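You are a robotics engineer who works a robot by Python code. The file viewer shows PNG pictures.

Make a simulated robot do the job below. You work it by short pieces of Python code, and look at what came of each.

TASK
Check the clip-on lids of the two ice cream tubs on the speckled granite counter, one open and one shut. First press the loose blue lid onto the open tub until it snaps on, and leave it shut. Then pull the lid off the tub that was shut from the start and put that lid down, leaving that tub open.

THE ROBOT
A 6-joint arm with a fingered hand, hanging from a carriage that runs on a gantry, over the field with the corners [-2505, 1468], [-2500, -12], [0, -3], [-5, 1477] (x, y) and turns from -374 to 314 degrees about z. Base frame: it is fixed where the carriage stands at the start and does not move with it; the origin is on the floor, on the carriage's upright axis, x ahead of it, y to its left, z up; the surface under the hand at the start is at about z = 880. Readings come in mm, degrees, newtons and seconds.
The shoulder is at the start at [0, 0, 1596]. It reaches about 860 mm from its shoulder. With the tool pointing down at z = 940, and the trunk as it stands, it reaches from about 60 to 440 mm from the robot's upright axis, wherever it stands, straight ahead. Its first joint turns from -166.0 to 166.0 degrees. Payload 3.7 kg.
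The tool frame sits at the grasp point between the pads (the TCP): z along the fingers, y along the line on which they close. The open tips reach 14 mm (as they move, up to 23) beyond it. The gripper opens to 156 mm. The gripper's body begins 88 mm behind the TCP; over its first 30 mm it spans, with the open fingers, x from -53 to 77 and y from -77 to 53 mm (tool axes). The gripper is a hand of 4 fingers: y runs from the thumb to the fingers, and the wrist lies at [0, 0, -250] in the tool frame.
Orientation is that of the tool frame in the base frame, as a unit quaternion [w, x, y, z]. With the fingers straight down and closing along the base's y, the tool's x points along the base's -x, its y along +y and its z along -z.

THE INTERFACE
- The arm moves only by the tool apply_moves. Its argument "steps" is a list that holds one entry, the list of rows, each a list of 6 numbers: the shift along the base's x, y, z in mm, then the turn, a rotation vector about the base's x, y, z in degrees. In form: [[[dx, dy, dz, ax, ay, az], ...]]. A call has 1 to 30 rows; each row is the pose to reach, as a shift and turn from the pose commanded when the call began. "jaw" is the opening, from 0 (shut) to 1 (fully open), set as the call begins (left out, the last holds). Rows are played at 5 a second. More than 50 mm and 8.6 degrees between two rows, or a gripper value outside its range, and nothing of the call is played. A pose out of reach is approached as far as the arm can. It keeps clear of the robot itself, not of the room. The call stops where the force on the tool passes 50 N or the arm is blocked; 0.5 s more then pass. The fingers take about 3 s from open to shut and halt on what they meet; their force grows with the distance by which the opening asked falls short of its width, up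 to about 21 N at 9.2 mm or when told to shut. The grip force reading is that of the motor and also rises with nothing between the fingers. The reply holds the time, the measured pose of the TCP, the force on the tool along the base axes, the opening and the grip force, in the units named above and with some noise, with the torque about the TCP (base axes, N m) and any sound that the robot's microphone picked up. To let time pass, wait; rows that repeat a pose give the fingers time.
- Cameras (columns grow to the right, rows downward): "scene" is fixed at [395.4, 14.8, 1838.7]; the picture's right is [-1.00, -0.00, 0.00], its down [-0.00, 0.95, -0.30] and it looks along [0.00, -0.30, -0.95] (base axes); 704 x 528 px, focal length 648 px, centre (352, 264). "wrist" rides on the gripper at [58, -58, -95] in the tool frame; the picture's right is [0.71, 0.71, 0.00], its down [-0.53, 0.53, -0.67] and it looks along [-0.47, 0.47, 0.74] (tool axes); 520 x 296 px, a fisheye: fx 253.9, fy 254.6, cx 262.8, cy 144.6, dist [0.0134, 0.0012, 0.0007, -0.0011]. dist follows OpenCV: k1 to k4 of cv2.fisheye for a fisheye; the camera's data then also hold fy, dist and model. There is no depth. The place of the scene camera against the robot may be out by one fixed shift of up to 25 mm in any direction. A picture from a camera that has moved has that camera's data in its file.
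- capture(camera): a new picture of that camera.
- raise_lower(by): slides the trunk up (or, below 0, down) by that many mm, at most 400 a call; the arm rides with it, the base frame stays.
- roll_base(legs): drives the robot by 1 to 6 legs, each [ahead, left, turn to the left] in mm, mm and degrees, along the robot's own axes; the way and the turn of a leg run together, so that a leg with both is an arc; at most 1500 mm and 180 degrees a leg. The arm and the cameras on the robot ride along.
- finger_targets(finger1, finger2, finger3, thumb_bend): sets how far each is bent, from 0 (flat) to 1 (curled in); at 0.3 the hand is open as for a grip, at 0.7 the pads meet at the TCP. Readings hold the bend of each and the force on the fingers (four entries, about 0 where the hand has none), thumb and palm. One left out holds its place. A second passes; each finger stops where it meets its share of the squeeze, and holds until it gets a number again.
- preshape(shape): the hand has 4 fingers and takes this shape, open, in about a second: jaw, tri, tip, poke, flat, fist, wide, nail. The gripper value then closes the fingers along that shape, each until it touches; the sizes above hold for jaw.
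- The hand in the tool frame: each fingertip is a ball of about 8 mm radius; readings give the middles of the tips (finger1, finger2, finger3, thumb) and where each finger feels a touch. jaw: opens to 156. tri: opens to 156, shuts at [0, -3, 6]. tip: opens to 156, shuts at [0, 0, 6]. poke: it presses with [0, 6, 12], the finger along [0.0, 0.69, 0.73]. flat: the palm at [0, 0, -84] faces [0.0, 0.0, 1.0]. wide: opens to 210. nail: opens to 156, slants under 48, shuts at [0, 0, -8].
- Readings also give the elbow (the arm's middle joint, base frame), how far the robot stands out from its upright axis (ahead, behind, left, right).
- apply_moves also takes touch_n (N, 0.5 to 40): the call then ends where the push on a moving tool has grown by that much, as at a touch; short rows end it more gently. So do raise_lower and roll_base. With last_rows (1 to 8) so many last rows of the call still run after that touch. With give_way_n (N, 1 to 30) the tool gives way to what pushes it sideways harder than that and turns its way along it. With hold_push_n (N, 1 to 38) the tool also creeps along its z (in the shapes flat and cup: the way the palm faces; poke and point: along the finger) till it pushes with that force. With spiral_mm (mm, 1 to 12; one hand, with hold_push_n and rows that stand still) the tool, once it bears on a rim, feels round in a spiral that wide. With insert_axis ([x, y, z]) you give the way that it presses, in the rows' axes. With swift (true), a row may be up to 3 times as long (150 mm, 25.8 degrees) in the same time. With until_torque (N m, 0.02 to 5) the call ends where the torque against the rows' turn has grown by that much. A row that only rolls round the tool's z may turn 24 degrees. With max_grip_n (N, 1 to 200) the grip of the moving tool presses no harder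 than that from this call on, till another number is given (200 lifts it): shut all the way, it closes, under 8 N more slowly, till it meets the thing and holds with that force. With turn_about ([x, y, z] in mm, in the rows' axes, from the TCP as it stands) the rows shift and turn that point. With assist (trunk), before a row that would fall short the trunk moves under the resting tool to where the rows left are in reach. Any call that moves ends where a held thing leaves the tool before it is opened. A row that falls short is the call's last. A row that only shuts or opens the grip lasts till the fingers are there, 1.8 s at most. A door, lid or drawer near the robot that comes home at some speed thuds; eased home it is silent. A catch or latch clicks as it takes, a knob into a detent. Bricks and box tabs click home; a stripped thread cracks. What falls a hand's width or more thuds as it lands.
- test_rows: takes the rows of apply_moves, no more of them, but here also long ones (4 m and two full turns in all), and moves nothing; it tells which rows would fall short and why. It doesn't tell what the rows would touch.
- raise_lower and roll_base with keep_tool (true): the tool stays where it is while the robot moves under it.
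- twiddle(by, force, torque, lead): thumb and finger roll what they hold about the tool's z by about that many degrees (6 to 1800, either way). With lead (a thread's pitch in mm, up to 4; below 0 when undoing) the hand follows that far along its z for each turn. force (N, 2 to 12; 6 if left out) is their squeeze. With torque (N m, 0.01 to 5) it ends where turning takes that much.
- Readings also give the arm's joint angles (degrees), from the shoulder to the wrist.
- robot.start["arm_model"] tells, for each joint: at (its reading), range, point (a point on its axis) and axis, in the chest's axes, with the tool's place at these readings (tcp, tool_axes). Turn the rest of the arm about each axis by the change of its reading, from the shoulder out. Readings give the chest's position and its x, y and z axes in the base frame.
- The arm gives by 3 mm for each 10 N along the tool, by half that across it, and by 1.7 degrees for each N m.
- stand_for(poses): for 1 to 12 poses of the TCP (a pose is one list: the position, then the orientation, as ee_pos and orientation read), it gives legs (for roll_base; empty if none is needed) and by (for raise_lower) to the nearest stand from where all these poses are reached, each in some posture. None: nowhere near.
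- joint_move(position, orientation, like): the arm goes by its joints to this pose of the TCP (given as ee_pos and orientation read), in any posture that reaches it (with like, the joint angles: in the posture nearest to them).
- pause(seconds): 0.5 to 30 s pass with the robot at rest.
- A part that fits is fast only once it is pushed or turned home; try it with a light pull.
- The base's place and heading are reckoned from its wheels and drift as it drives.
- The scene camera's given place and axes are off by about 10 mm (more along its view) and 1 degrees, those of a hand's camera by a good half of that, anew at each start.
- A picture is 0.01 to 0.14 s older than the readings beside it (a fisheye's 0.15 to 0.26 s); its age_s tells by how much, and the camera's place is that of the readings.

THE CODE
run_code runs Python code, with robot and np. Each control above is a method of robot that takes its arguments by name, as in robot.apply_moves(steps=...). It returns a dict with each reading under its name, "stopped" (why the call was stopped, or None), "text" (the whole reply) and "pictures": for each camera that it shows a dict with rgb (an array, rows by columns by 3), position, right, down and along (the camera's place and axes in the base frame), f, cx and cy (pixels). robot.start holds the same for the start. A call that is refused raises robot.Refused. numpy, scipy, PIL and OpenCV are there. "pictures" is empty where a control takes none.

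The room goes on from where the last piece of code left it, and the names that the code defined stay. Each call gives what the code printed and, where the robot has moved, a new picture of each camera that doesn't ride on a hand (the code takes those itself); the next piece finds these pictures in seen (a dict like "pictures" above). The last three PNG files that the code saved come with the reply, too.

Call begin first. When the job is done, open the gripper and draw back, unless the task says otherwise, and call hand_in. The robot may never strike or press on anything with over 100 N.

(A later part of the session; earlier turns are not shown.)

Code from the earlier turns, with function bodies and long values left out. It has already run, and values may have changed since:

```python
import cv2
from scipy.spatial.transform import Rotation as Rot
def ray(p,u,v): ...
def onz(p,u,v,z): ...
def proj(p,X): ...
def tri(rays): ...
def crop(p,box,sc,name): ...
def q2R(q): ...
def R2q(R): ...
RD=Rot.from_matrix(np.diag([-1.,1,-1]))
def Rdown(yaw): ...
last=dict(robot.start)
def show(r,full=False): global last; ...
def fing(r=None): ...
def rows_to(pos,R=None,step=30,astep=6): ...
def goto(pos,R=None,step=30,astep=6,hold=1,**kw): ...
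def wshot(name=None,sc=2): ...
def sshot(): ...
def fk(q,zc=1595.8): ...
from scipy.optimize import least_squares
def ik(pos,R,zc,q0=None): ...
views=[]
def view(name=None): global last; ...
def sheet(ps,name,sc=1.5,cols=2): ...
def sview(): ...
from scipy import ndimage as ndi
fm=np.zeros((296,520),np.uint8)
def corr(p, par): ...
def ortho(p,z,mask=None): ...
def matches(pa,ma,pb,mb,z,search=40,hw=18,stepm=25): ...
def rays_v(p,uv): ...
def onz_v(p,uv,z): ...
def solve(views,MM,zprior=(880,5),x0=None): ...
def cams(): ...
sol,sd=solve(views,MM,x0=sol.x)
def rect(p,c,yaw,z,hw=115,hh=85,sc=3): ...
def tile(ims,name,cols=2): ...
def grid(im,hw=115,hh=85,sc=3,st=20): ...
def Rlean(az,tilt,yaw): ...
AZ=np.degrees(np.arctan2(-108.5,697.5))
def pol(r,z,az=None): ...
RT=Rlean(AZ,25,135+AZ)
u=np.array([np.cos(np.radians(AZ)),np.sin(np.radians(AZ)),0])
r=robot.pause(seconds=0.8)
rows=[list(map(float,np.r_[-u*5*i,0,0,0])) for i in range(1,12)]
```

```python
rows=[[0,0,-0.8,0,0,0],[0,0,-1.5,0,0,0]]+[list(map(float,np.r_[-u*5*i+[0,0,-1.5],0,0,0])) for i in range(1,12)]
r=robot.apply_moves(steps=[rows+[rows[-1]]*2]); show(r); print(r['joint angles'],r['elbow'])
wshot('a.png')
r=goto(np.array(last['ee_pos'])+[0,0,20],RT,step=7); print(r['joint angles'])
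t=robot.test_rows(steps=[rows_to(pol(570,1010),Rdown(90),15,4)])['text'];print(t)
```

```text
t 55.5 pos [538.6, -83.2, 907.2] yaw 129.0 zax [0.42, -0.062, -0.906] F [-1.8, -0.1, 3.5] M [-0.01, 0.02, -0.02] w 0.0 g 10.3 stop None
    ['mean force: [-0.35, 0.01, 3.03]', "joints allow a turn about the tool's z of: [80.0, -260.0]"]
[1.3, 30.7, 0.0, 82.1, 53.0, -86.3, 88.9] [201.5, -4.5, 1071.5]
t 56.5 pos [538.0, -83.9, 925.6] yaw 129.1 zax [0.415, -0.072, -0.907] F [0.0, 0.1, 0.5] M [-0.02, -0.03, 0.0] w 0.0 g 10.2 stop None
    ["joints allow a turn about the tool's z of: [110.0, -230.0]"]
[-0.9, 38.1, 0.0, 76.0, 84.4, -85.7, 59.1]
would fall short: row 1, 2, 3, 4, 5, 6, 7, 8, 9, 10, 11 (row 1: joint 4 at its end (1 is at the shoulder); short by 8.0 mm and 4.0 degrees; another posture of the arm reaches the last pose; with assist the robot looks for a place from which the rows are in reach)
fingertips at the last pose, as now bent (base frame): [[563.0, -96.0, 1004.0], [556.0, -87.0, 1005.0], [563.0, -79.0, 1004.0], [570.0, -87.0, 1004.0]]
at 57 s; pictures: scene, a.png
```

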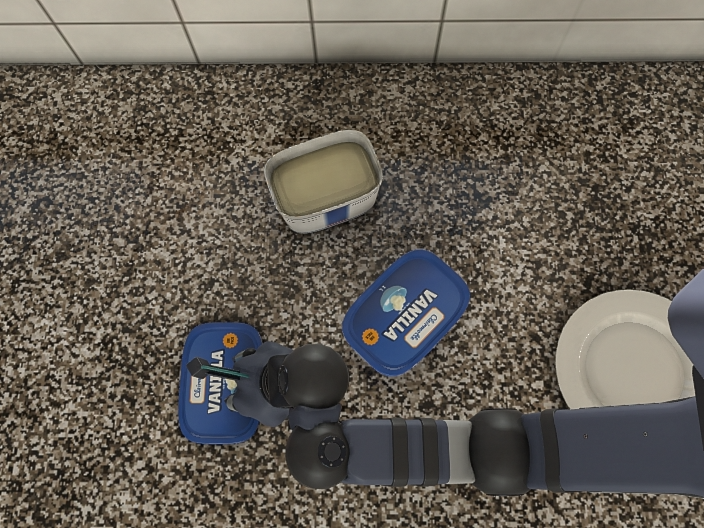

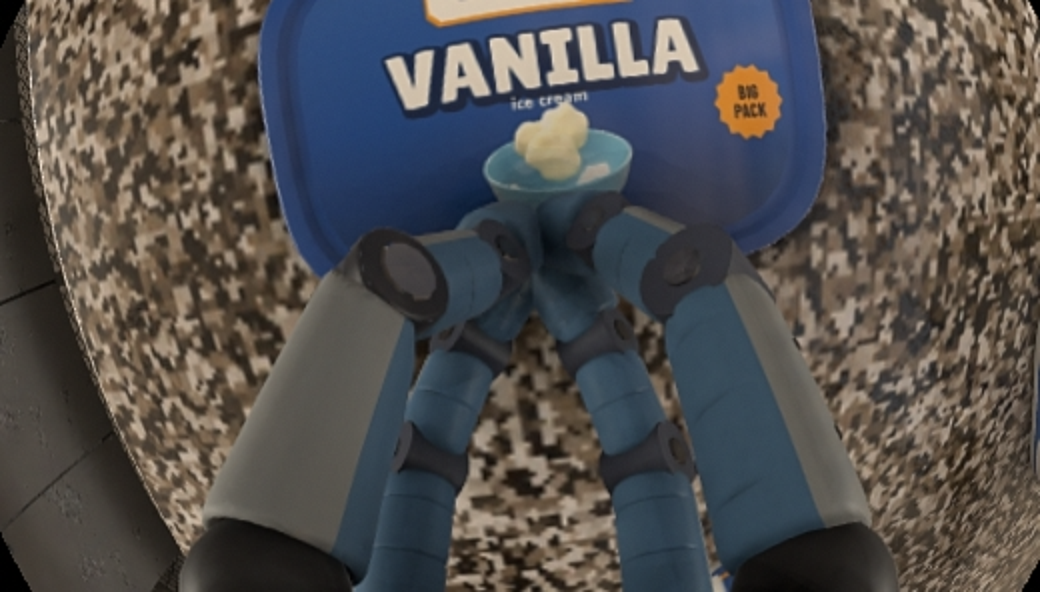

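```python
r=robot.raise_lower(by=70); show(r)
t=robot.test_rows(steps=[rows_to(pol(640,990),RT,10,4)])['text'];print(t)
r=goto(pol(640,990),RT,10,4); print(r['joint angles'])
t=robot.test_rows(steps=[rows_to(pol(575,1005),Rdown(90),15,4)])['text'];print(t)
if 'short' not in t:
    r=goto(pol(575,1005),Rdown(90),15,4); print(r['joint angles'])
```

```text
t 57.9 pos [538.4, -82.8, 995.9] yaw 129.2 zax [0.414, -0.069, -0.908] F [0.2, -0.4, -0.5] M [0.02, 0.02, 0.02] w 0.0 g 9.8 stop None
every row is in reach
fingertips at the last pose, as now bent (base frame): [[640.0, -107.0, 986.0], [629.0, -104.0, 983.0], [631.0, -94.0, 981.0], [640.0, -96.0, 986.0]]
t 60.3 pos [632.2, -100.9, 992.3] yaw 129.0 zax [0.415, -0.062, -0.908] F [-0.9, -0.9, -0.3] M [0.02, 0.02, -0.02] w 0.0 g 9.7 stop None
    ["joints allow a turn about the tool's z of: [30.0, -310.0]"]
[9.1, 45.8, 0.0, 53.9, -0.6, -75.0, 135.3]
every row is in reach
fingertips at the last pose, as now bent (base frame): [[568.0, -96.0, 996.0], [561.0, -87.0, 997.0], [568.0, -79.0, 996.0], [575.0, -87.0, 996.0]]
t 63.1 pos [569.8, -86.1, 1002.4] yaw 89.8 zax [0.003, -0.003, -1.0] F [0.5, 0.9, -0.7] M [0.0, 0.0, -0.01] w 0.0 g 10.3 stop None
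    ["joints allow a turn about the tool's z of: [20.0, -320.0]"]
[5.7, 61.5, 0.0, 28.2, 23.1, -89.6, 151.5]
at 63 s; pictures: scene
```

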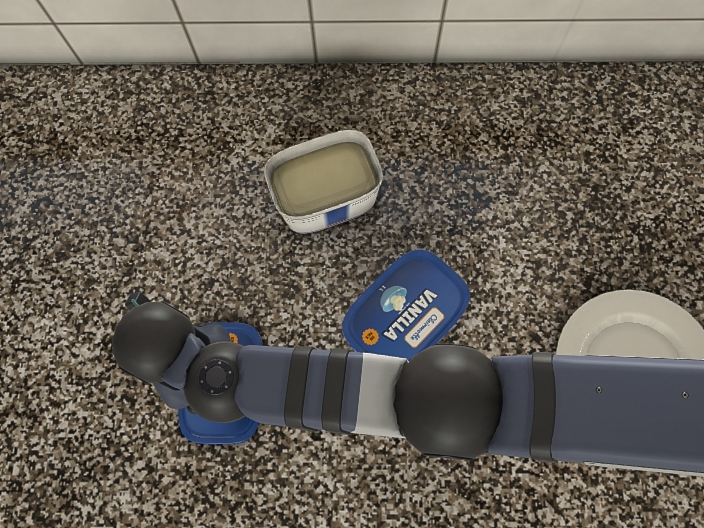

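```python
r=robot.raise_lower(by=-45,keep_tool=True); show(r); print(r['joint angles'],r['chest position'])
r=goto(pol(585,1005),Rdown(180),astep=8); r=goto(pol(585,1005),Rdown(-90),astep=8); print(r['joint angles'])
Z=[[0.]*6]
r=robot.preshape(shape='tip'); fing(r)
for j in (0.85,0.75):
    r=robot.apply_moves(steps=[Z*4],jaw=j); print(j,r['gripper_width']); fing(r)
r=robot.preshape(shape='wide'); fing(r)
for j in (0.9,0.8,0.7,0.6,0.5):
    r=robot.apply_moves(steps=[Z*4],jaw=j); print(j,r['gripper_width']); fing(r)
r=robot.apply_moves(steps=[Z*8],jaw=1.0); show(r)
view('w.png');
```

```text
t 64.5 pos [570.1, -86.4, 1003.0] yaw 90.0 zax [0.003, -0.003, -1.0] F [0.5, 0.3, -0.4] M [-0.01, 0.0, -0.03] w 0.0 g 9.9 stop None
[3.2, 69.5, 0.0, 20.5, 46.8, -89.8, 130.1] [-0.1, 0.6, 1374.6]
t 67.4 pos [577.6, -89.0, 1003.5] yaw 179.7 zax [0.002, -0.004, -1.0] F [0.3, -0.3, -0.2] M [0.0, 0.01, 0.0] w 0.0 g 9.9 stop None
    ["joints allow a turn about the tool's z of: [120.0, -220.0]"]
t 70.3 pos [579.2, -91.0, 1005.6] yaw -90.2 zax [-0.004, -0.004, -1.0] F [0.7, -0.8, -0.2] M [0.02, -0.01, -0.01] w 0.0 g 10.3 stop None
    ["joints allow a turn about the tool's z of: [210.0, -130.0]"]
[4.7, 70.3, 0.0, 19.2, 34.6, -89.5, -39.3]
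   bend [0.11, 0.32, 0.08, 0.32] ff [0.0, 0.1, 0.1, 0.0, 0.0, 0.0] tips [[106.6, 0.6, -4.2], [0.1, 82.9, 8.4], [-109.7, 0.0, -7.4], [-0.1, -82.2, 7.9]]
0.85 131.3
   bend [0.02, 0.36, 0.04, 0.36] ff [0.1, 0.0, 0.0, 0.1, 0.0, 0.0] tips [[114.2, -0.2, -11.1], [0.5, 73.9, 5.5], [-114.7, -0.2, -10.6], [0.4, -73.9, 6.5]]
0.75 116.2
   bend [0.0, 0.4, 0.02, 0.41] ff [0.1, 0.0, 0.0, 0.1, 0.0, 0.0] tips [[115.3, 0.2, -11.1], [0.9, 66.6, 7.3], [-114.4, -0.6, -10.3], [0.7, -67.1, 7.6]]
   bend [0.05, 0.06, 0.04, 0.32] ff [0.1, 0.0, 0.0, 0.0, 0.0, 0.1] tips [[113.0, 0.4, -11.7], [0.4, 114.1, -11.3], [-112.2, 0.0, -10.2], [0.4, -106.8, -7.2]]
0.9 188.9
   bend [0.16, 0.16, 0.16, 0.06] ff [0.0, 0.0, 0.1, 0.0, 0.0, 0.0] tips [[103.0, -0.5, -5.2], [-0.1, 103.4, -5.3], [-102.7, 0.0, -5.3], [0.4, -102.0, -3.1]]
0.8 168.4
   bend [0.25, 0.25, 0.25, 0.15] ff [0.0, 0.0, 0.1, 0.1, 0.1, 0.0] tips [[92.3, -0.3, 3.1], [-0.3, 91.4, 3.1], [-92.4, -0.2, 1.3], [0.3, -91.5, 2.5]]
0.7 147.3
   bend [0.32, 0.32, 0.32, 0.32] ff [0.0, 0.1, 0.1, 0.0, 0.0, 0.0] tips [[80.4, -0.4, 5.9], [0.3, 81.2, 6.5], [-82.3, -0.1, 6.3], [0.4, -82.0, 7.3]]
0.6 125.0
   bend [0.38, 0.38, 0.38, 0.38] ff [0.0, 0.0, 0.0, 0.0, 0.0, 0.0] tips [[71.2, 0.3, 6.2], [-0.4, 70.9, 5.7], [-70.9, -0.1, 6.1], [0.2, -70.3, 6.1]]
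0.5 104.2
   bend [0.43, 0.43, 0.43, 0.43] ff [0.0, 0.0, 0.0, 0.0, 0.0, 0.0] tips [[61.8, -0.1, 5.8], [0.5, 59.1, 5.6], [-59.9, -0.1, 5.7], [-0.1, -59.6, 5.4]]
t 87.5 pos [579.2, -90.9, 1005.7] yaw -90.2 zax [-0.004, -0.004, -1.0] F [-0.2, 0.7, -0.1] M [0.01, 0.01, 0.04] w 209.1 g 0.1 stop None
    ['mean force: [-0.2, -0.01, 0.06]', "joints allow a turn about the tool's z of: [210.0, -130.0]"]
at 88 s; pictures: scene, w.png
```

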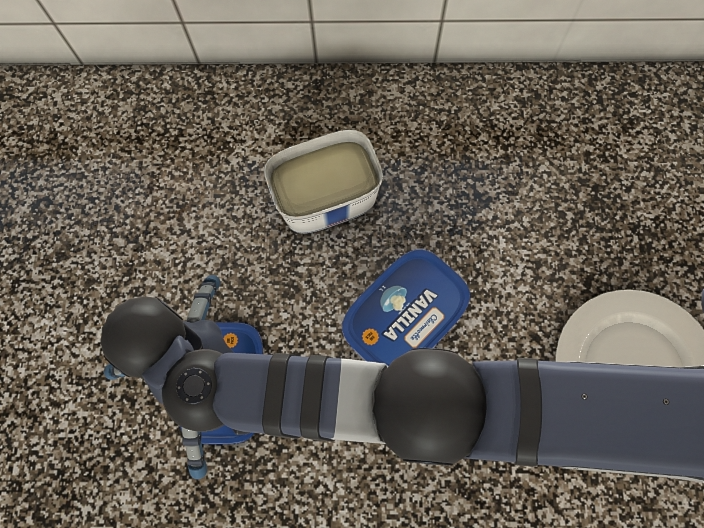

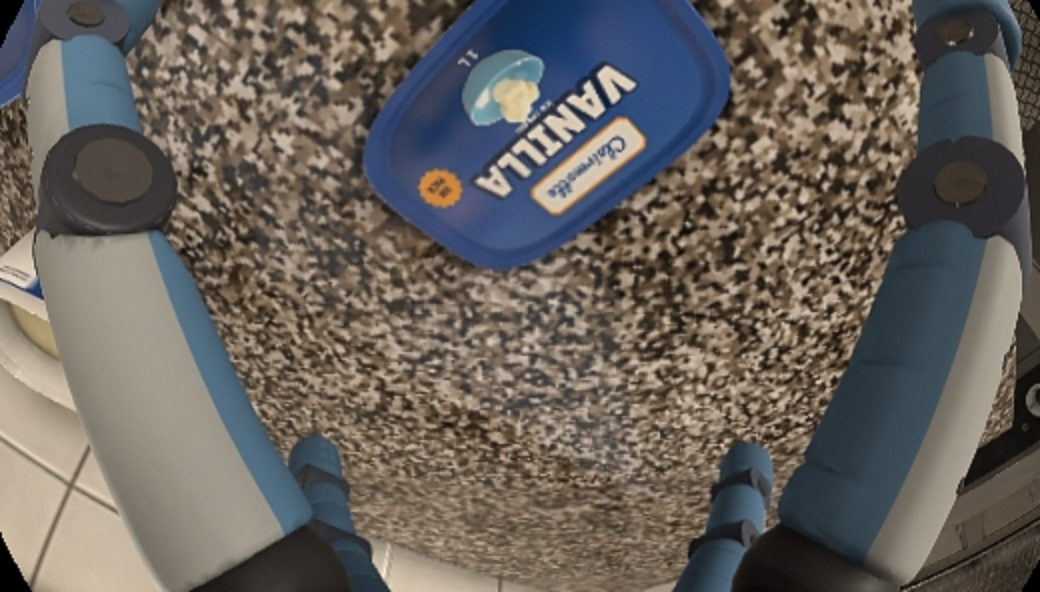

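```python
np.set_printoptions(precision=1,suppress=True)
zc=last['chest position'][2]
tp=np.array([577,-90,zc-250-70.])
q,e,el=ik(tp,Rdown(-90),zc); print(q,e,el,tp)
r=robot.joint_move(position=tp.tolist(),orientation=R2q(Rdown(-90)),like=q.tolist()); show(r); print(r['joint angles'])
r=robot.raise_lower(by=-110); show(r); print(r['joint angles'],r['chest position'],r['elbow'])
view('w.png');
```

```text
[   8.9   64.     0.    43.8   -0.  -107.8   -8.9] 3.978716574752418e-13 [ 316.6  -49.4 1257.2] [ 577.   -90.  1054.6]
t 89.4 pos [577.8, -89.6, 1055.4] yaw -90.0 zax [-0.003, 0.0, -1.0] F [-0.2, 0.0, 0.9] M [0.03, 0.01, -0.01] w 209.1 g 0.0 stop None
[8.8, 63.9, 0.0, 43.4, -0.1, -107.4, -8.8]
t 91.2 pos [577.1, -90.2, 944.3] yaw -90.0 zax [-0.001, 0.001, -1.0] F [-0.2, 0.2, -0.1] M [-0.02, 0.01, -0.04] w 209.1 g 0.1 stop None
[8.8, 64.0, 0.0, 43.7, 0.2, -107.8, -9.1] [0.5, -0.0, 1265.4] [319.8, -48.3, 1149.2]
at 92 s; pictures: scene, w.png
```

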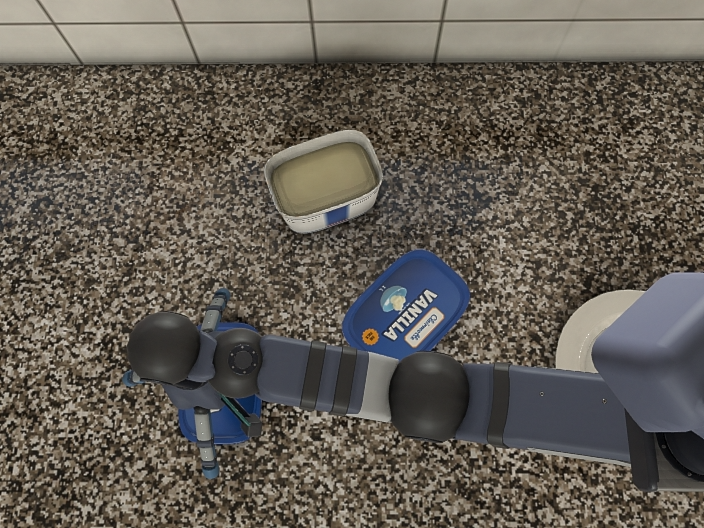

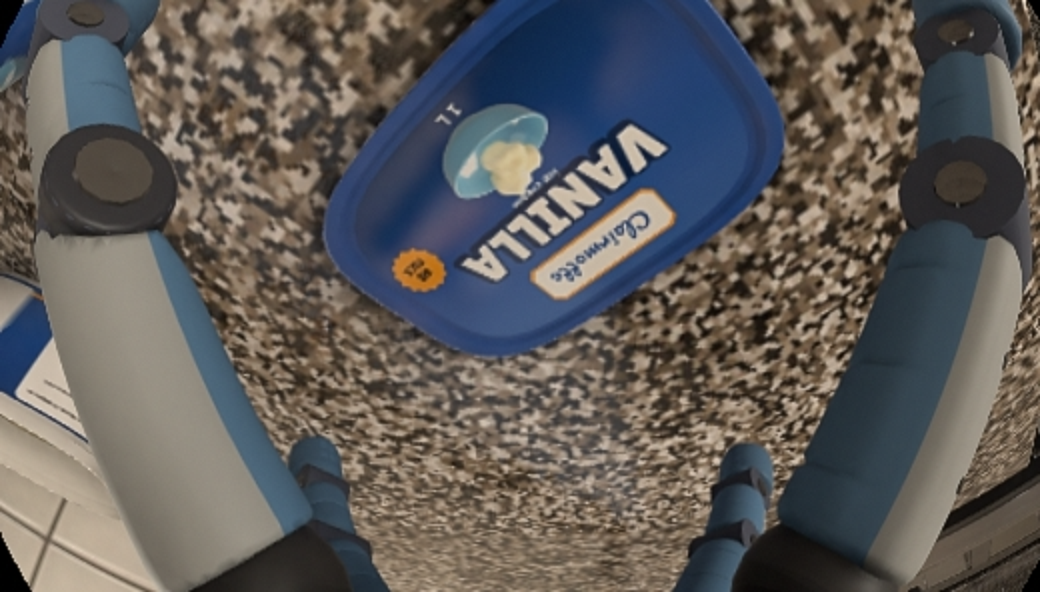

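```python
for yaw in (-180,-270):
    r=goto([577,-90,944],Rdown(yaw),astep=8); view()
r=goto([577,-90,944],Rdown(-140),astep=8)
r=goto([577,-90,944],Rdown(0),astep=8); view()
r=goto([577,-90,944],Rdown(-90),astep=8)
print(len(views))
sheet(views[-4:],'w.png')
fmj=np.zeros((296,520),np.uint8); cv2.fillPoly(fmj,[np.array([(80,296),(95,250),(175,105),(265,85),(370,105),(445,260),(455,296)])],1)
masks=[fm]*6+[fmj]*2+[fm]*5
S,W=cams()
MM=[matches(v,mk,S,None,sol.x[12],search=6,hw=14,stepm=22) for v,mk in zip(W,masks)]
for m in MM: print(len(m),np.median(m[:,4:],0),np.std(m[:,4:],0))
np.set_printoptions(precision=2,suppress=True)
sol,sd=solve(views,MM,x0=sol.x)
print(sol.x[:13],sd[:13],np.sqrt(np.mean(sol.fun**2)));print(sol.x[13:].reshape(-1,6))
S,W=cams()
```

```text
t 94.9 pos [577.5, -90.3, 944.1] yaw 179.9 zax [-0.002, -0.002, -1.0] F [-0.7, 0.2, 0.1] M [-0.01, 0.02, -0.01] w 209.1 g 0.0 stop None
    ["joints allow a turn about the tool's z of: [90.0, -250.0]"]
t 98.5 pos [577.3, -88.8, 944.2] yaw 89.9 zax [0.001, 0.001, -1.0] F [0.4, 0.4, -0.3] M [0.01, 0.02, -0.03] w 209.1 g 0.1 stop None
    ["joints allow a turn about the tool's z of: [0.0, -340.0]"]
t 102.9 pos [575.3, -90.7, 944.6] yaw -140.0 zax [0.004, 0.001, -1.0] F [-0.5, 0.0, 0.3] M [0.05, 0.04, -0.01] w 209.1 g 0.1 stop None
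    ["joints allow a turn about the tool's z of: [130.0, -210.0]"]
t 107.1 pos [577.4, -88.7, 942.5] yaw 0.0 zax [-0.002, -0.004, -1.0] F [0.4, 0.4, 0.6] M [0.04, -0.06, 0.04] w 209.1 g 0.2 stop None
    ["joints allow a turn about the tool's z of: [270.0, -70.0]"]
t 110.4 pos [577.2, -91.2, 943.5] yaw -90.2 zax [0.004, -0.004, -1.0] F [0.4, 1.1, -0.4] M [0.02, 0.0, 0.01] w 209.1 g 0.1 stop None
    ["joints allow a turn about the tool's z of: [180.0, -160.0]"]
13
193 [ 0. -0.] [0.1 0.1]
183 [0. 0.] [0.1 0.1]
240 [ 0. -0.] [0.4 0.5]
242 [-0.  0.] [0.5 0.4]
234 [-0. -0.] [0.2 0.4]
219 [-0. -0.] [0.1 0.2]
173 [-3.9  0.4] [0.8 0.8]
94 [-2.   1.6] [0.7 0.9]
198 [-0.9 -0.2] [0.3 0.2]
107 [-2.4 -0.7] [0.5 0.6]
113 [-1.8  0.4] [0.3 0.3]
102 [-2.3 -0.4] [0.5 0.5]
73 [-2.4 -0.8] [0.3 0.1]
[ -1.71   1.17  -3.13   0.17   0.03  -0.48  10.84   7.83  15.71  -0.21
  -0.81   0.12 880.32] [0.24 0.87 1.04 0.05 0.06 0.07 0.95 0.89 1.37 0.05 0.06 0.06 1.4 ] 0.3077189559740831
[[ 0.8  -0.25  0.15 -0.02  0.1   0.02]
 [ 0.27  0.51 -0.31 -0.08  0.    0.04]
 [-0.21 -0.47  0.58 -0.04 -0.03 -0.02]
 [ 0.13  0.12  0.44 -0.03 -0.01 -0.02]
 [-0.48 -0.12 -0.34 -0.01 -0.09  0.01]
 [ 0.03  0.25 -2.18 -0.04  0.02 -0.08]
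 [ 0.95  0.27  0.34 -0.03 -0.03  0.17]
 [-0.72 -0.42  0.08  0.08 -0.03 -0.03]
 [ 0.38  0.25 -0.27 -0.05  0.05 -0.01]
 [-0.66  0.26  0.77  0.04 -0.05 -0.14]
 [-0.32 -0.26 -0.11  0.06  0.01  0.06]
 [ 0.1   0.46  0.89  0.11  0.05 -0.04]
 [-0.28 -0.58 -0.07  0.01  0.01 -0.01]]
at 110 s; pictures: scene, w.png
```

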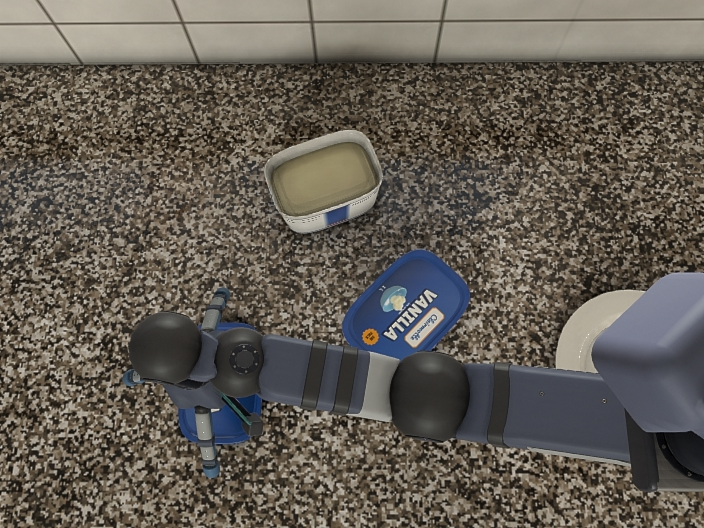

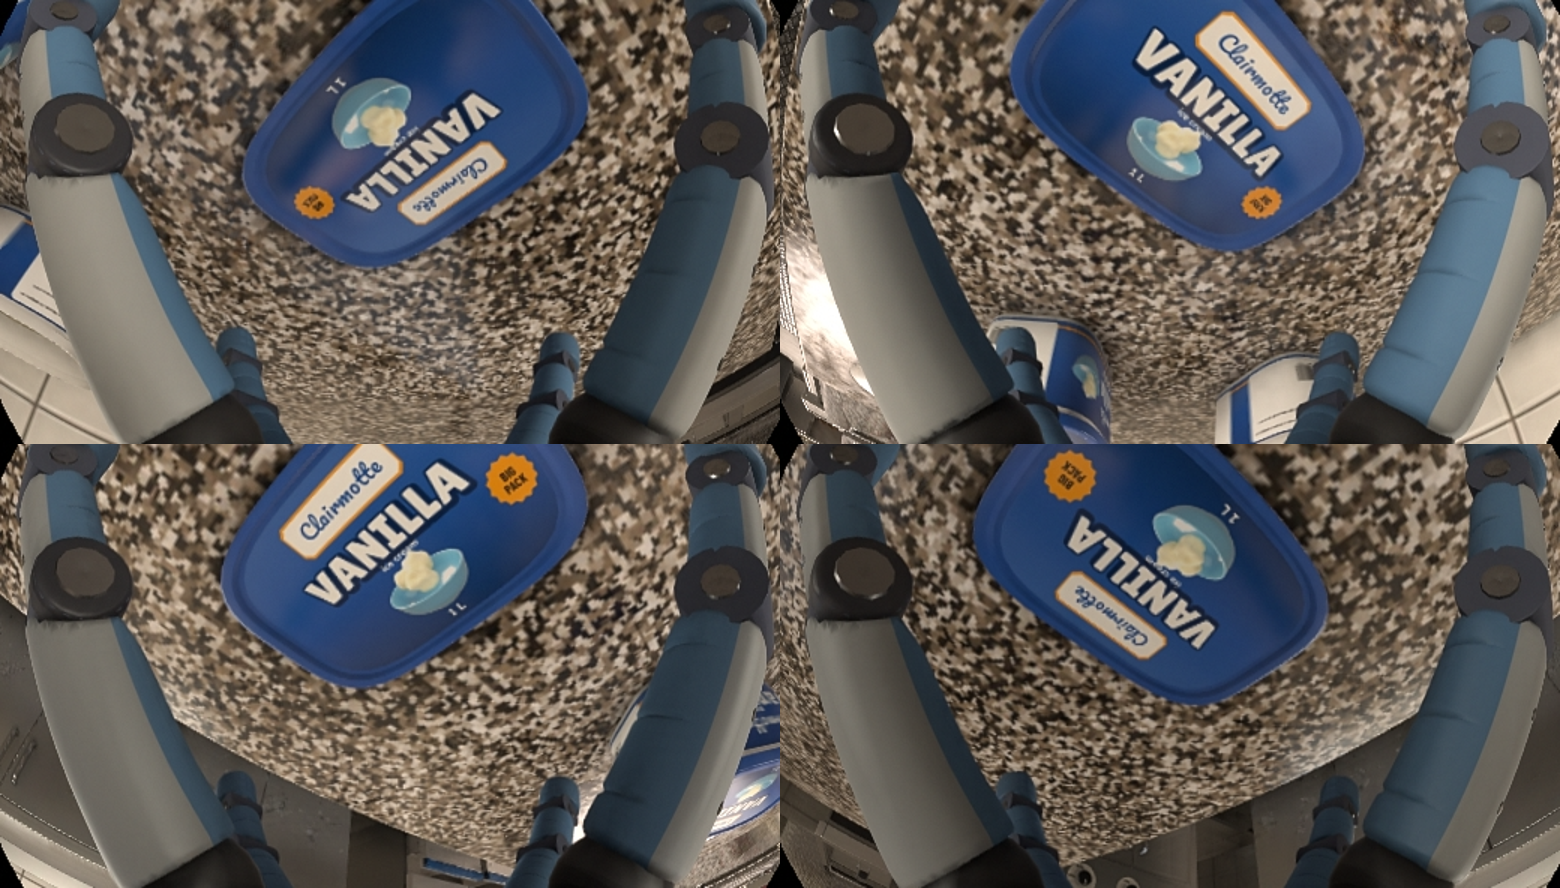

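```python
def blue_pts(p,mask,seed):
    im=cv2.resize(p['rgb'],None,fx=4,fy=4,interpolation=cv2.INTER_CUBIC).astype(np.float32)
    b=ndi.gaussian_filter(im[...,2]-im[...,0],2)
    m=(b>18).astype(np.uint8)
    bad=np.zeros_like(m) if mask is None else cv2.resize(mask,None,fx=4,fy=4,interpolation=cv2.INTER_NEAREST)
    m[bad>0]=0
    m=cv2.morphologyEx(m,cv2.MORPH_OPEN,np.ones((7,7)))
    lab,n=ndi.label(m); uv=proj(p,seed)[0]*4
    ys,xs=np.nonzero(lab); k=np.argmin((xs-uv[0])**2+(ys-uv[1])**2); m=(lab==lab[ys[k],xs[k]]).astype(np.uint8)
    c=max(cv2.findContours(m,cv2.RETR_EXTERNAL,cv2.CHAIN_APPROX_NONE)[0],key=len)[::6,0]
    bad=cv2.dilate(bad,np.ones((21,21))); bad[:10]=1;bad[-10:]=1;bad[:,:10]=1;bad[:,-10:]=1
    c=c[bad[c[:,1],c[:,0]]==0]
    return (c+0.5)/4-0.5
def sdist(P,cx,cy,yaw,a,b,n):
    t=np.radians(yaw);x=(P[:,0]-cx)*np.cos(t)+(P[:,1]-cy)*np.sin(t);y=-(P[:,0]-cx)*np.sin(t)+(P[:,1]-cy)*np.cos(t)
    F=(np.abs(x/a)**n+np.abs(y/b)**n)**(1/n)
    g=F**(1-n)*np.hypot(np.abs(x/a)**(n-1)/a,np.abs(y/b)**(n-1)/b)
    return (F-1)/g
L=[(W[i],blue_pts(W[i],fm,[575,-60,890])) for i in range(8,13)]
def f(x):
    return np.concatenate([np.minimum(*[sdist(onz_v(p,uv,z),*x[:6]) for z in x[6:8]]) for p,uv in L])
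s=least_squares(f,[580,-90,90,85,58,5,881,890],loss='soft_l1',f_scale=0.5); lidfit=s.x
print(s.x,np.std(s.fun),len(s.fun))
tile([grid(rect(W[i],s.x[:2],s.x[2],889)) for i in range(9,13)],'a.png')
```

```text
[586.56 -93.56  90.39  85.59  58.77   3.92 888.51 888.51] 8.127712663175151 1449
at 110 s; pictures: a.png
```

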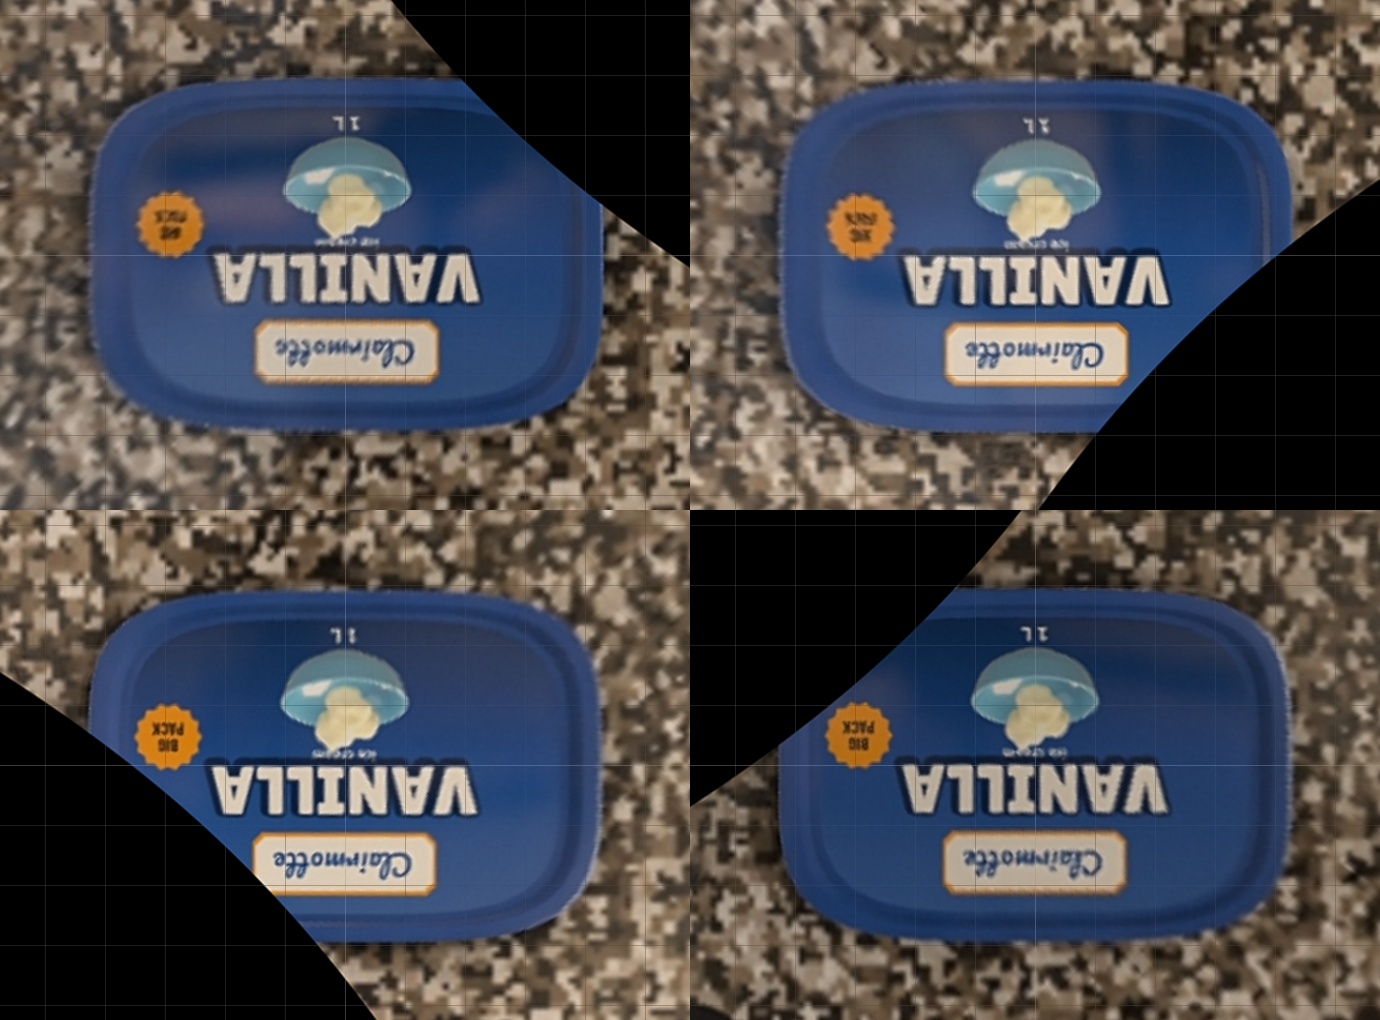

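```python
def meas(n=3):
    ps=[];qs=[]
    global last
    for _ in range(n):
        r=robot.pause(seconds=0.5); ps.append(r['ee_pos']); qs.append(q2R(r['orientation']).as_quat())
    last=dict(r); last['ee_pos']=np.round(np.mean(ps,0),2).tolist(); last['orientation']=R2q(Rot.from_quat(qs).mean())
    return last
def fine(pos,R,tol=0.6,n=4,**kw):
    for i in range(n):
        meas(1)
        e=np.array(pos)-last['ee_pos']; a=(R*q2R(last['orientation']).inv()).as_rotvec(degrees=True)
        if np.linalg.norm(e)<tol and np.linalg.norm(a)<0.3: break
        row=list(map(float,np.r_[e,a]*0.8)); robot.apply_moves(steps=[[row,row]],**kw)
    else: meas(1)
    show(last)
def tipsw(r=None):
    r=r or last
    return q2R(r['orientation']).apply(np.array(r['fingertips']))+r['ee_pos']
RG1=Rdown(90.4+45-180)
r=robot.raise_lower(by=-50); show(r); 
```

```text
t 111.6 pos [577.9, -91.3, 894.1] yaw -90.0 zax [0.004, -0.001, -1.0] F [-0.1, 0.2, 0.8] M [-0.03, 0.02, 0.0] w 209.1 g 0.0 stop None
at 112 s; pictures: scene
```

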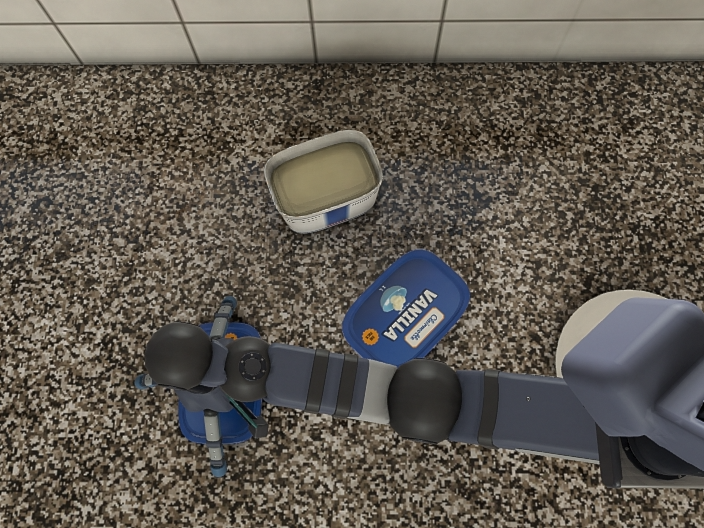

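```python
r=goto([586.6,-93.6,905],RG1,astep=6,jaw=0.85,hold=3); fing(); print(r['joint angles'])
fine([586.6,-93.6,903],RG1); print(tipsw())
view('a.png')
p=np.array(last['ee_pos'])
r=goto([586.6,-93.6,880],RG1,step=1.2,touch_n=2.5,hold=0)
r=robot.pause(seconds=0.8); show(r); fing(); print(tipsw())
wshot('w.png');
```

```text
t 113.9 pos [586.0, -92.3, 904.0] yaw -44.8 zax [0.003, -0.003, -1.0] F [0.4, -0.3, 0.0] M [-0.01, 0.0, 0.01] w 179.2 g 0.0 stop None
    ['mean force: [0.15, -0.17, -0.03]', "joints allow a turn about the tool's z of: [220.0, -120.0]"]
   bend [0.21, 0.21, 0.21, 0.13] ff [0.0, 0.0, 0.0, 0.1, 0.1, 0.0] tips [[96.9, 0.4, -1.6], [-0.1, 97.7, -1.3], [-97.5, -0.1, 0.3], [0.2, -97.5, -0.5]]
[9.0, 67.3, 0.0, 38.4, -0.9, -105.5, -53.4]
t 118.7 pos [586.6, -92.7, 905.0] yaw -44.9 zax [-0.003, -0.003, -1.0] F [0.2, 0.1, 1.0] M [-0.05, -0.01, -0.01] w 179.2 g 0.0 stop None
    ['mean force: [-0.11, 0.29, 0.29]']
[[ 518.28  -23.99  906.63]
 [ 655.67  -23.59  905.86]
 [ 655.56 -161.62  904.67]
 [ 517.61 -161.59  905.94]]
t 123.2 pos [589.0, -94.0, 885.9] yaw -44.4 zax [-0.002, -0.004, -1.0] F [-0.6, -0.1, 0.5] M [0.06, 0.02, -0.01] w 178.1 g 0.1 stop stopped in row 17: the force on the tool changed by as much as was asked; the commanded pose now lies on the row's line, as far along as the tool got
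    ['touch: [[98.0, -0.1, 7.0], [-0.6, 97.5, 6.8], -, -]', "joints allow a turn about the tool's z of: [230.0, -120.0]", "stopped in row 17: the force on the tool changed by as much as was asked; the commanded pose now lies on the row's line, as far along as the tool got"]
t 124.0 pos [588.2, -93.1, 886.3] yaw -44.4 zax [-0.001, -0.002, -1.0] F [0.8, 0.5, 2.9] M [0.02, -0.02, 0.02] w 178.7 g 0.1 stop None
    ['mean force: [0.61, -0.34, 2.1]', 'touch: [[96.7, 0.3, 7.6], [-0.1, 97.2, 6.9], [-96.7, -0.3, 6.6], -]']
   bend [0.21, 0.21, 0.21, 0.13] ff [0.7, 0.7, 0.4, 0.0, 0.3, 0.0] tips [[96.9, -0.3, -1.0], [0.2, 97.3, -0.8], [-97.0, 0.4, -1.0], [0.2, -97.5, -0.5]]
[[ 518.77  -25.5   887.23]
 [ 656.15  -23.45  886.92]
 [ 657.77 -160.69  887.37]
 [ 519.83 -162.61  886.98]]
at 124 s; pictures: scene, a.png, w.png
```

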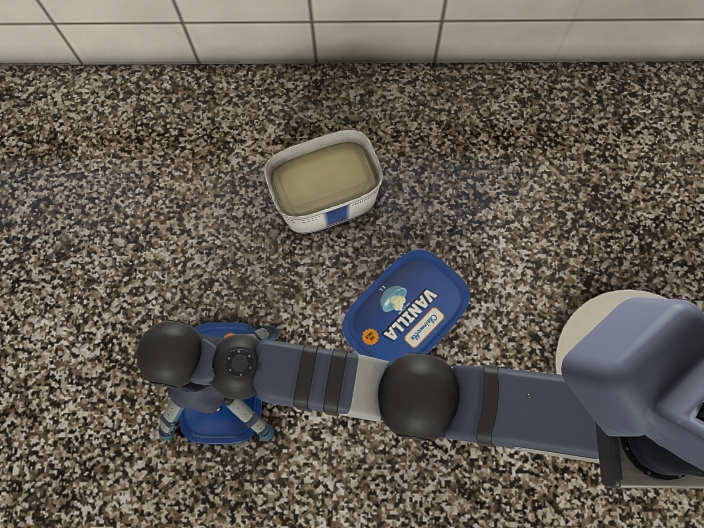

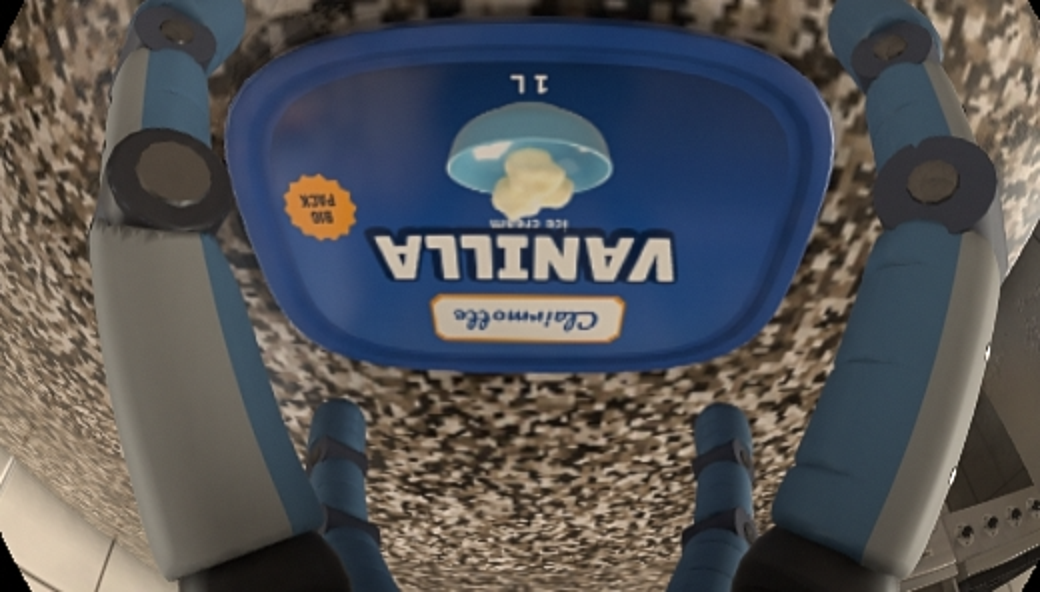

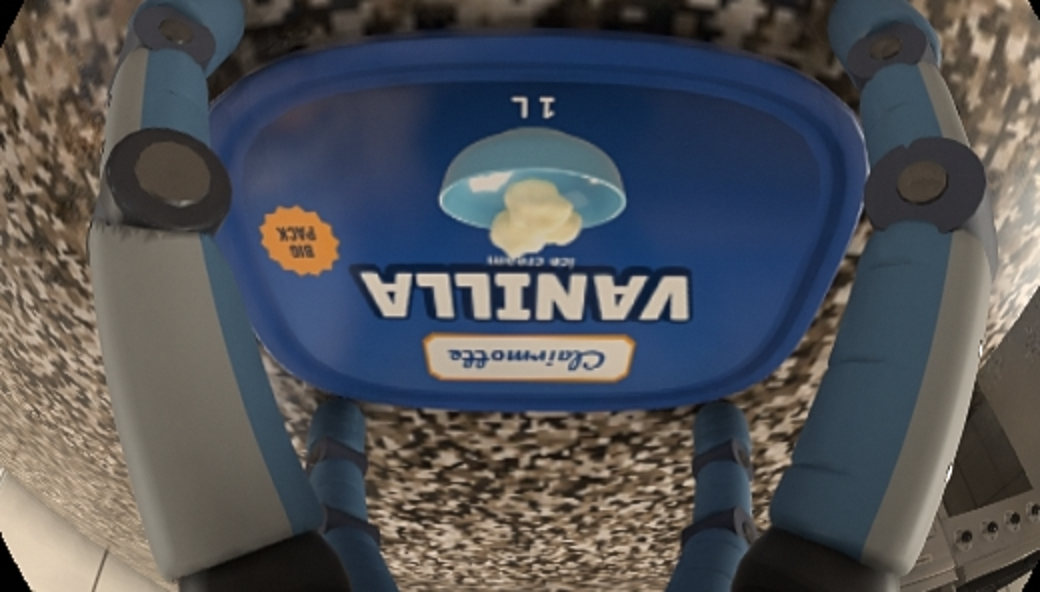

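```python
row=[-1.2,-0.3,6.3,0,0,0]
r=robot.apply_moves(steps=[[row,row]]); show(r)
r=robot.pause(seconds=0.5); show(r)
r=robot.apply_moves(steps=[Z*12],jaw=0.6,max_grip_n=7); show(r); fing(); print(tipsw())
wshot('w.png');
```

```text
t 124.9 pos [586.5, -93.9, 893.3] yaw -44.4 zax [-0.002, -0.004, -1.0] F [0.2, 0.5, -0.7] M [-0.02, 0.0, 0.0] w 178.3 g 0.1 stop None
    ["joints allow a turn about the tool's z of: [230.0, -120.0]"]
t 125.4 pos [586.4, -93.8, 893.1] yaw -44.4 zax [-0.001, -0.002, -1.0] F [-0.1, -0.3, 0.7] M [-0.01, 0.01, 0.02] w 178.2 g 0.1 stop None
    ['mean force: [-0.14, 0.11, -0.02]']
t 128.8 pos [586.9, -93.8, 893.8] yaw -44.4 zax [0.002, -0.001, -1.0] F [0.1, 0.8, 1.7] M [0.06, -0.04, 0.01] w 151.7 g 7.6 stop None
    ['mean force: [-0.04, 0.18, 1.27]', 'touch: [[80.3, 1.2, 4.6], [2.4, 78.4, 6.0], [-79.2, -2.7, 5.8], [-2.5, -81.8, 4.1]]', "joints allow a turn about the tool's z of: [230.0, -120.0]"]
   bend [0.31, 0.32, 0.31, 0.31] ff [6.8, 5.8, 6.5, 0.1, 5.0, 0.0] tips [[84.0, -0.2, 6.3], [-1.3, 83.3, 7.5], [-84.3, -0.9, 6.1], [0.1, -86.4, 5.4]]
[[ 526.77  -35.16  887.34]
 [ 646.14  -35.21  886.37]
 [ 646.5  -153.44  887.86]
 [ 526.38 -155.45  888.33]]
at 129 s; pictures: scene, w.png
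```

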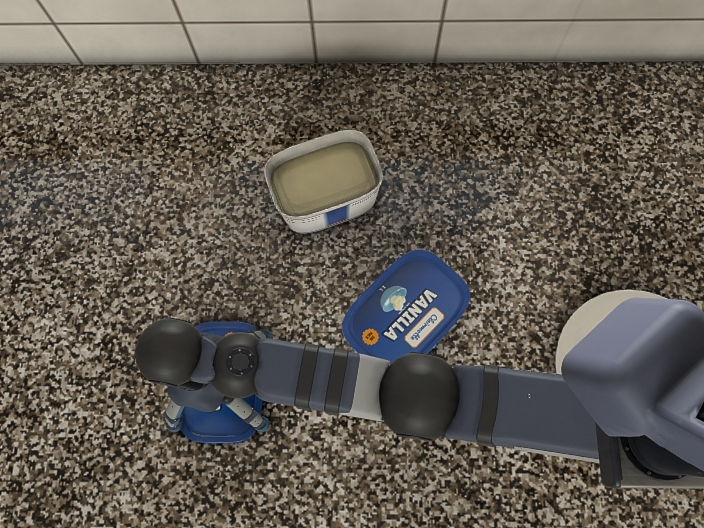

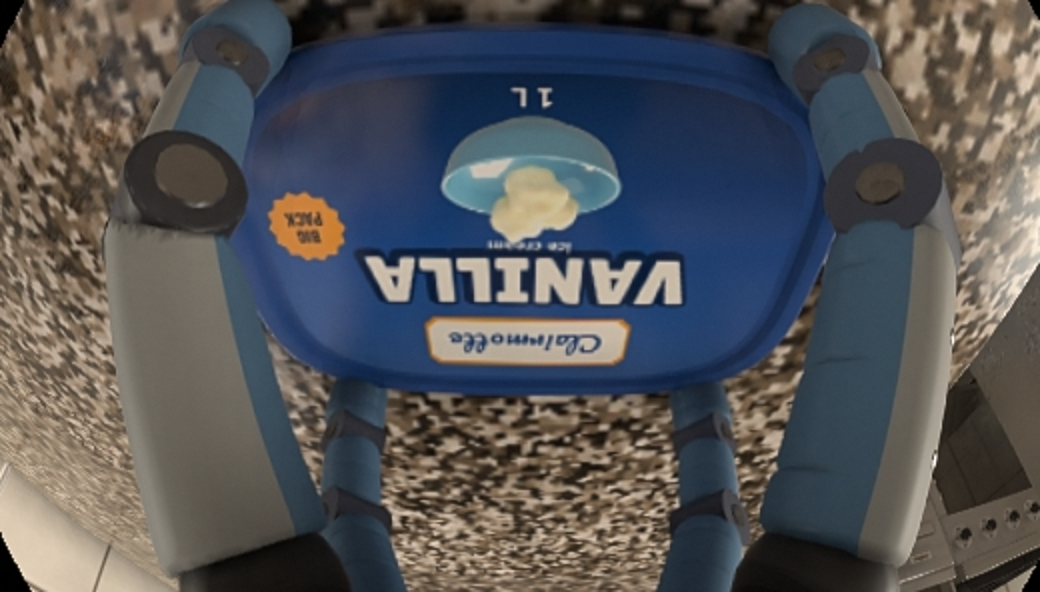

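```python
g0=view()
rows=[[0,0,3.*i,0,0,0] for i in range(1,9)]
r=robot.apply_moves(steps=[rows+[rows[-1]]*2]); show(r); fing()
r=robot.raise_lower(by=100); show(r); fing()
g1=view('w.png')
```

```text
t 131.5 pos [588.4, -94.1, 916.3] yaw -44.4 zax [0.001, -0.003, -1.0] F [0.8, -0.1, 0.1] M [0.01, 0.01, 0.03] w 152.8 g 6.6 stop None
    ['mean force: [-0.17, -0.05, -0.14]', 'touch: [[79.1, 2.0, 4.4], [4.0, 79.0, 4.6], [-78.4, -3.6, 5.2], [-3.0, -81.2, 4.5]]', "joints allow a turn about the tool's z of: [220.0, -120.0]"]
   bend [0.31, 0.31, 0.31, 0.31] ff [6.7, 5.4, 6.8, 0.0, 5.6, 0.1] tips [[84.0, -0.2, 6.3], [-0.5, 82.6, 6.6], [-84.3, -0.9, 6.1], [-0.8, -86.1, 5.8]]
t 133.4 pos [587.9, -94.7, 1016.0] yaw -44.4 zax [0.001, -0.003, -1.0] F [0.6, 0.7, 0.2] M [-0.04, -0.02, -0.02] w 152.8 g 7.5 stop None
    ['touch: [[78.3, 1.7, 5.0], [3.4, 77.7, 4.2], [-78.6, -3.9, 4.4], [-3.6, -81.2, 4.7]]']
   bend [0.31, 0.31, 0.31, 0.31] ff [6.7, 5.4, 6.9, 0.0, 5.6, 0.1] tips [[84.0, -0.2, 6.3], [-0.5, 82.6, 6.6], [-84.3, -0.9, 6.1], [-0.8, -86.1, 5.8]]
at 134 s; pictures: scene, w.png
```

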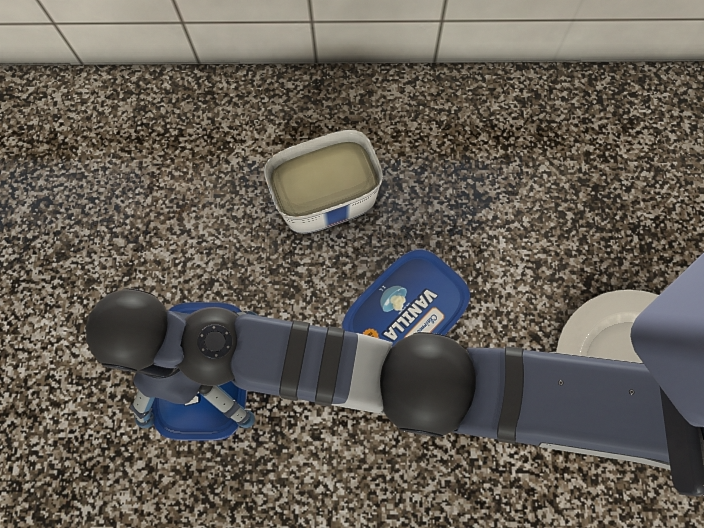

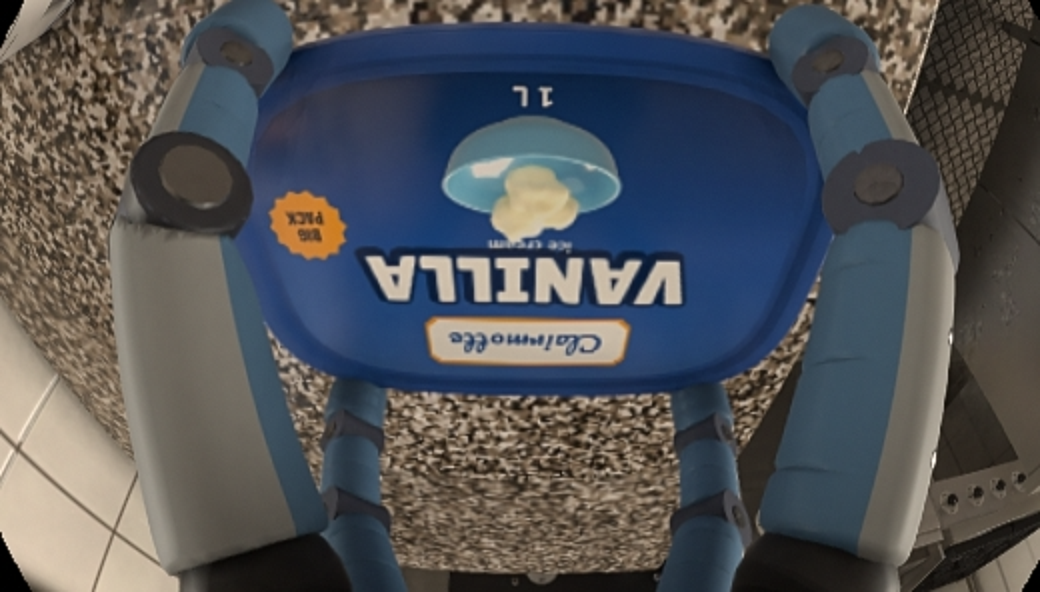

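```python
TP=np.mean([rect(W[i],lidfit[:2],lidfit[2],888.6,hw=72,hh=48,sc=2).astype(np.float32) for i in range(8,13)],0)
TU,TV=np.meshgrid(np.arange(-72,72,.5),np.arange(48,-48,-.5))
TM=((np.abs(TU)<48)&(np.abs(TV)<46))|(np.hypot(TU+58.5,TV-10)<14)
def feat(I,s): 
    g=I[...,0].astype(np.float32)*0.6+I[...,1].astype(np.float32)*0.4
    return ndi.gaussian_filter(g,s)-ndi.gaussian_filter(g,s*2+6)
def lidpose(p,c,yaw,free=(0,1,2,3,4,5)):
    # c: centre at the label's plane, yaw of the template's x; returns x,y,z,rx,ry,yaw
    x=np.r_[c,0,0,yaw].astype(float); free=list(free)
    def warp(x):
        R=Rot.from_rotvec([x[3],x[4],0],degrees=True)*Rot.from_euler('z',x[5],degrees=True)
        P=R.apply(np.stack([TU.ravel(),TV.ravel(),0*TU.ravel()],1))+x[:3]
        uv=proj(p,P)
        return np.stack([ndi.map_coordinates(p['rgb'][...,k].astype(np.float32),[uv[:,1],uv[:,0]],order=1,mode='nearest') for k in range(2)],-1).reshape(*TU.shape,2)
    for s_ in (6,3,1.5):
        T=feat(TP,s_)[TM];T=T/T.std()
        def f(d):
            y=x.copy();y[free]+=d-10;A=feat(warp(y),s_)[TM];return (A/A.std()-T)[::3]
        o=least_squares(f,np.full(len(free),10.),diff_step=0.01,max_nfev=25); x[free]+=o.x-10
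    return x,np.sqrt(np.mean(o.fun**2))
def wc(p): return corr(p,sol.x[:6])
for g in (g0,g1):
    x,e=lidpose(wc(g),g['ee']+[0,0,-5],90.4); Rg=q2R(g['q'])
    Rl=Rot.from_rotvec([x[3],x[4],0],degrees=True)*Rot.from_euler('z',x[5],degrees=True)
    lid_t=Rg.inv().apply(x[:3]-g['ee']); lid_R=Rg.inv()*Rl
    print(x,e,'in tool',lid_t,(RD*lid_R).as_rotvec(degrees=True))
# open tub rim: strongest edge from smooth bright rim to speckled granite along normals
def se(a,b,n,N=120):
    t=np.linspace(0,2*np.pi,N,endpoint=False)
    P=np.stack([a*np.sign(np.cos(t))*np.abs(np.cos(t))**(2/n),b*np.sign(np.sin(t))*np.abs(np.sin(t))**(2/n)],1)
    d=np.r_[0,np.cumsum(np.linalg.norm(np.diff(np.vstack([P,P[:1]]),axis=0),axis=1))]
    s=np.linspace(0,d[-1],N,endpoint=False);PP=np.vstack([P,P[:1]])
    return np.stack([np.interp(s,d,PP[:,0]),np.interp(s,d,PP[:,1])],1)
def draw(im,P,hw=115,hh=85,sc=3,col=(255,0,0)):
    im=im.copy()
    for x,y in P: cv2.circle(im,(int(round((x+hw)*sc)),int(round((hh-y)*sc))),1,col,-1)
    return im
S,W=cams()
tub=np.array([441.0,-381.1]);
tile([draw(rect(p,tub,21,970),se(80,55.2,4.2)) for p in [S]+W[:5]],'a.png')
```

```text
[586.49 -95.61 887.19   0.    -0.01  90.06] 0.104027286 in tool [-0.33 -1.37  5.91] [  0.11   0.09 134.47]
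[ 587.01  -93.44 1010.76   -0.08   -0.29   90.07] 0.10461437 in tool [-0.1   0.62  5.54] [ -0.03  -0.3  134.48]
at 134 s; pictures: a.png
```

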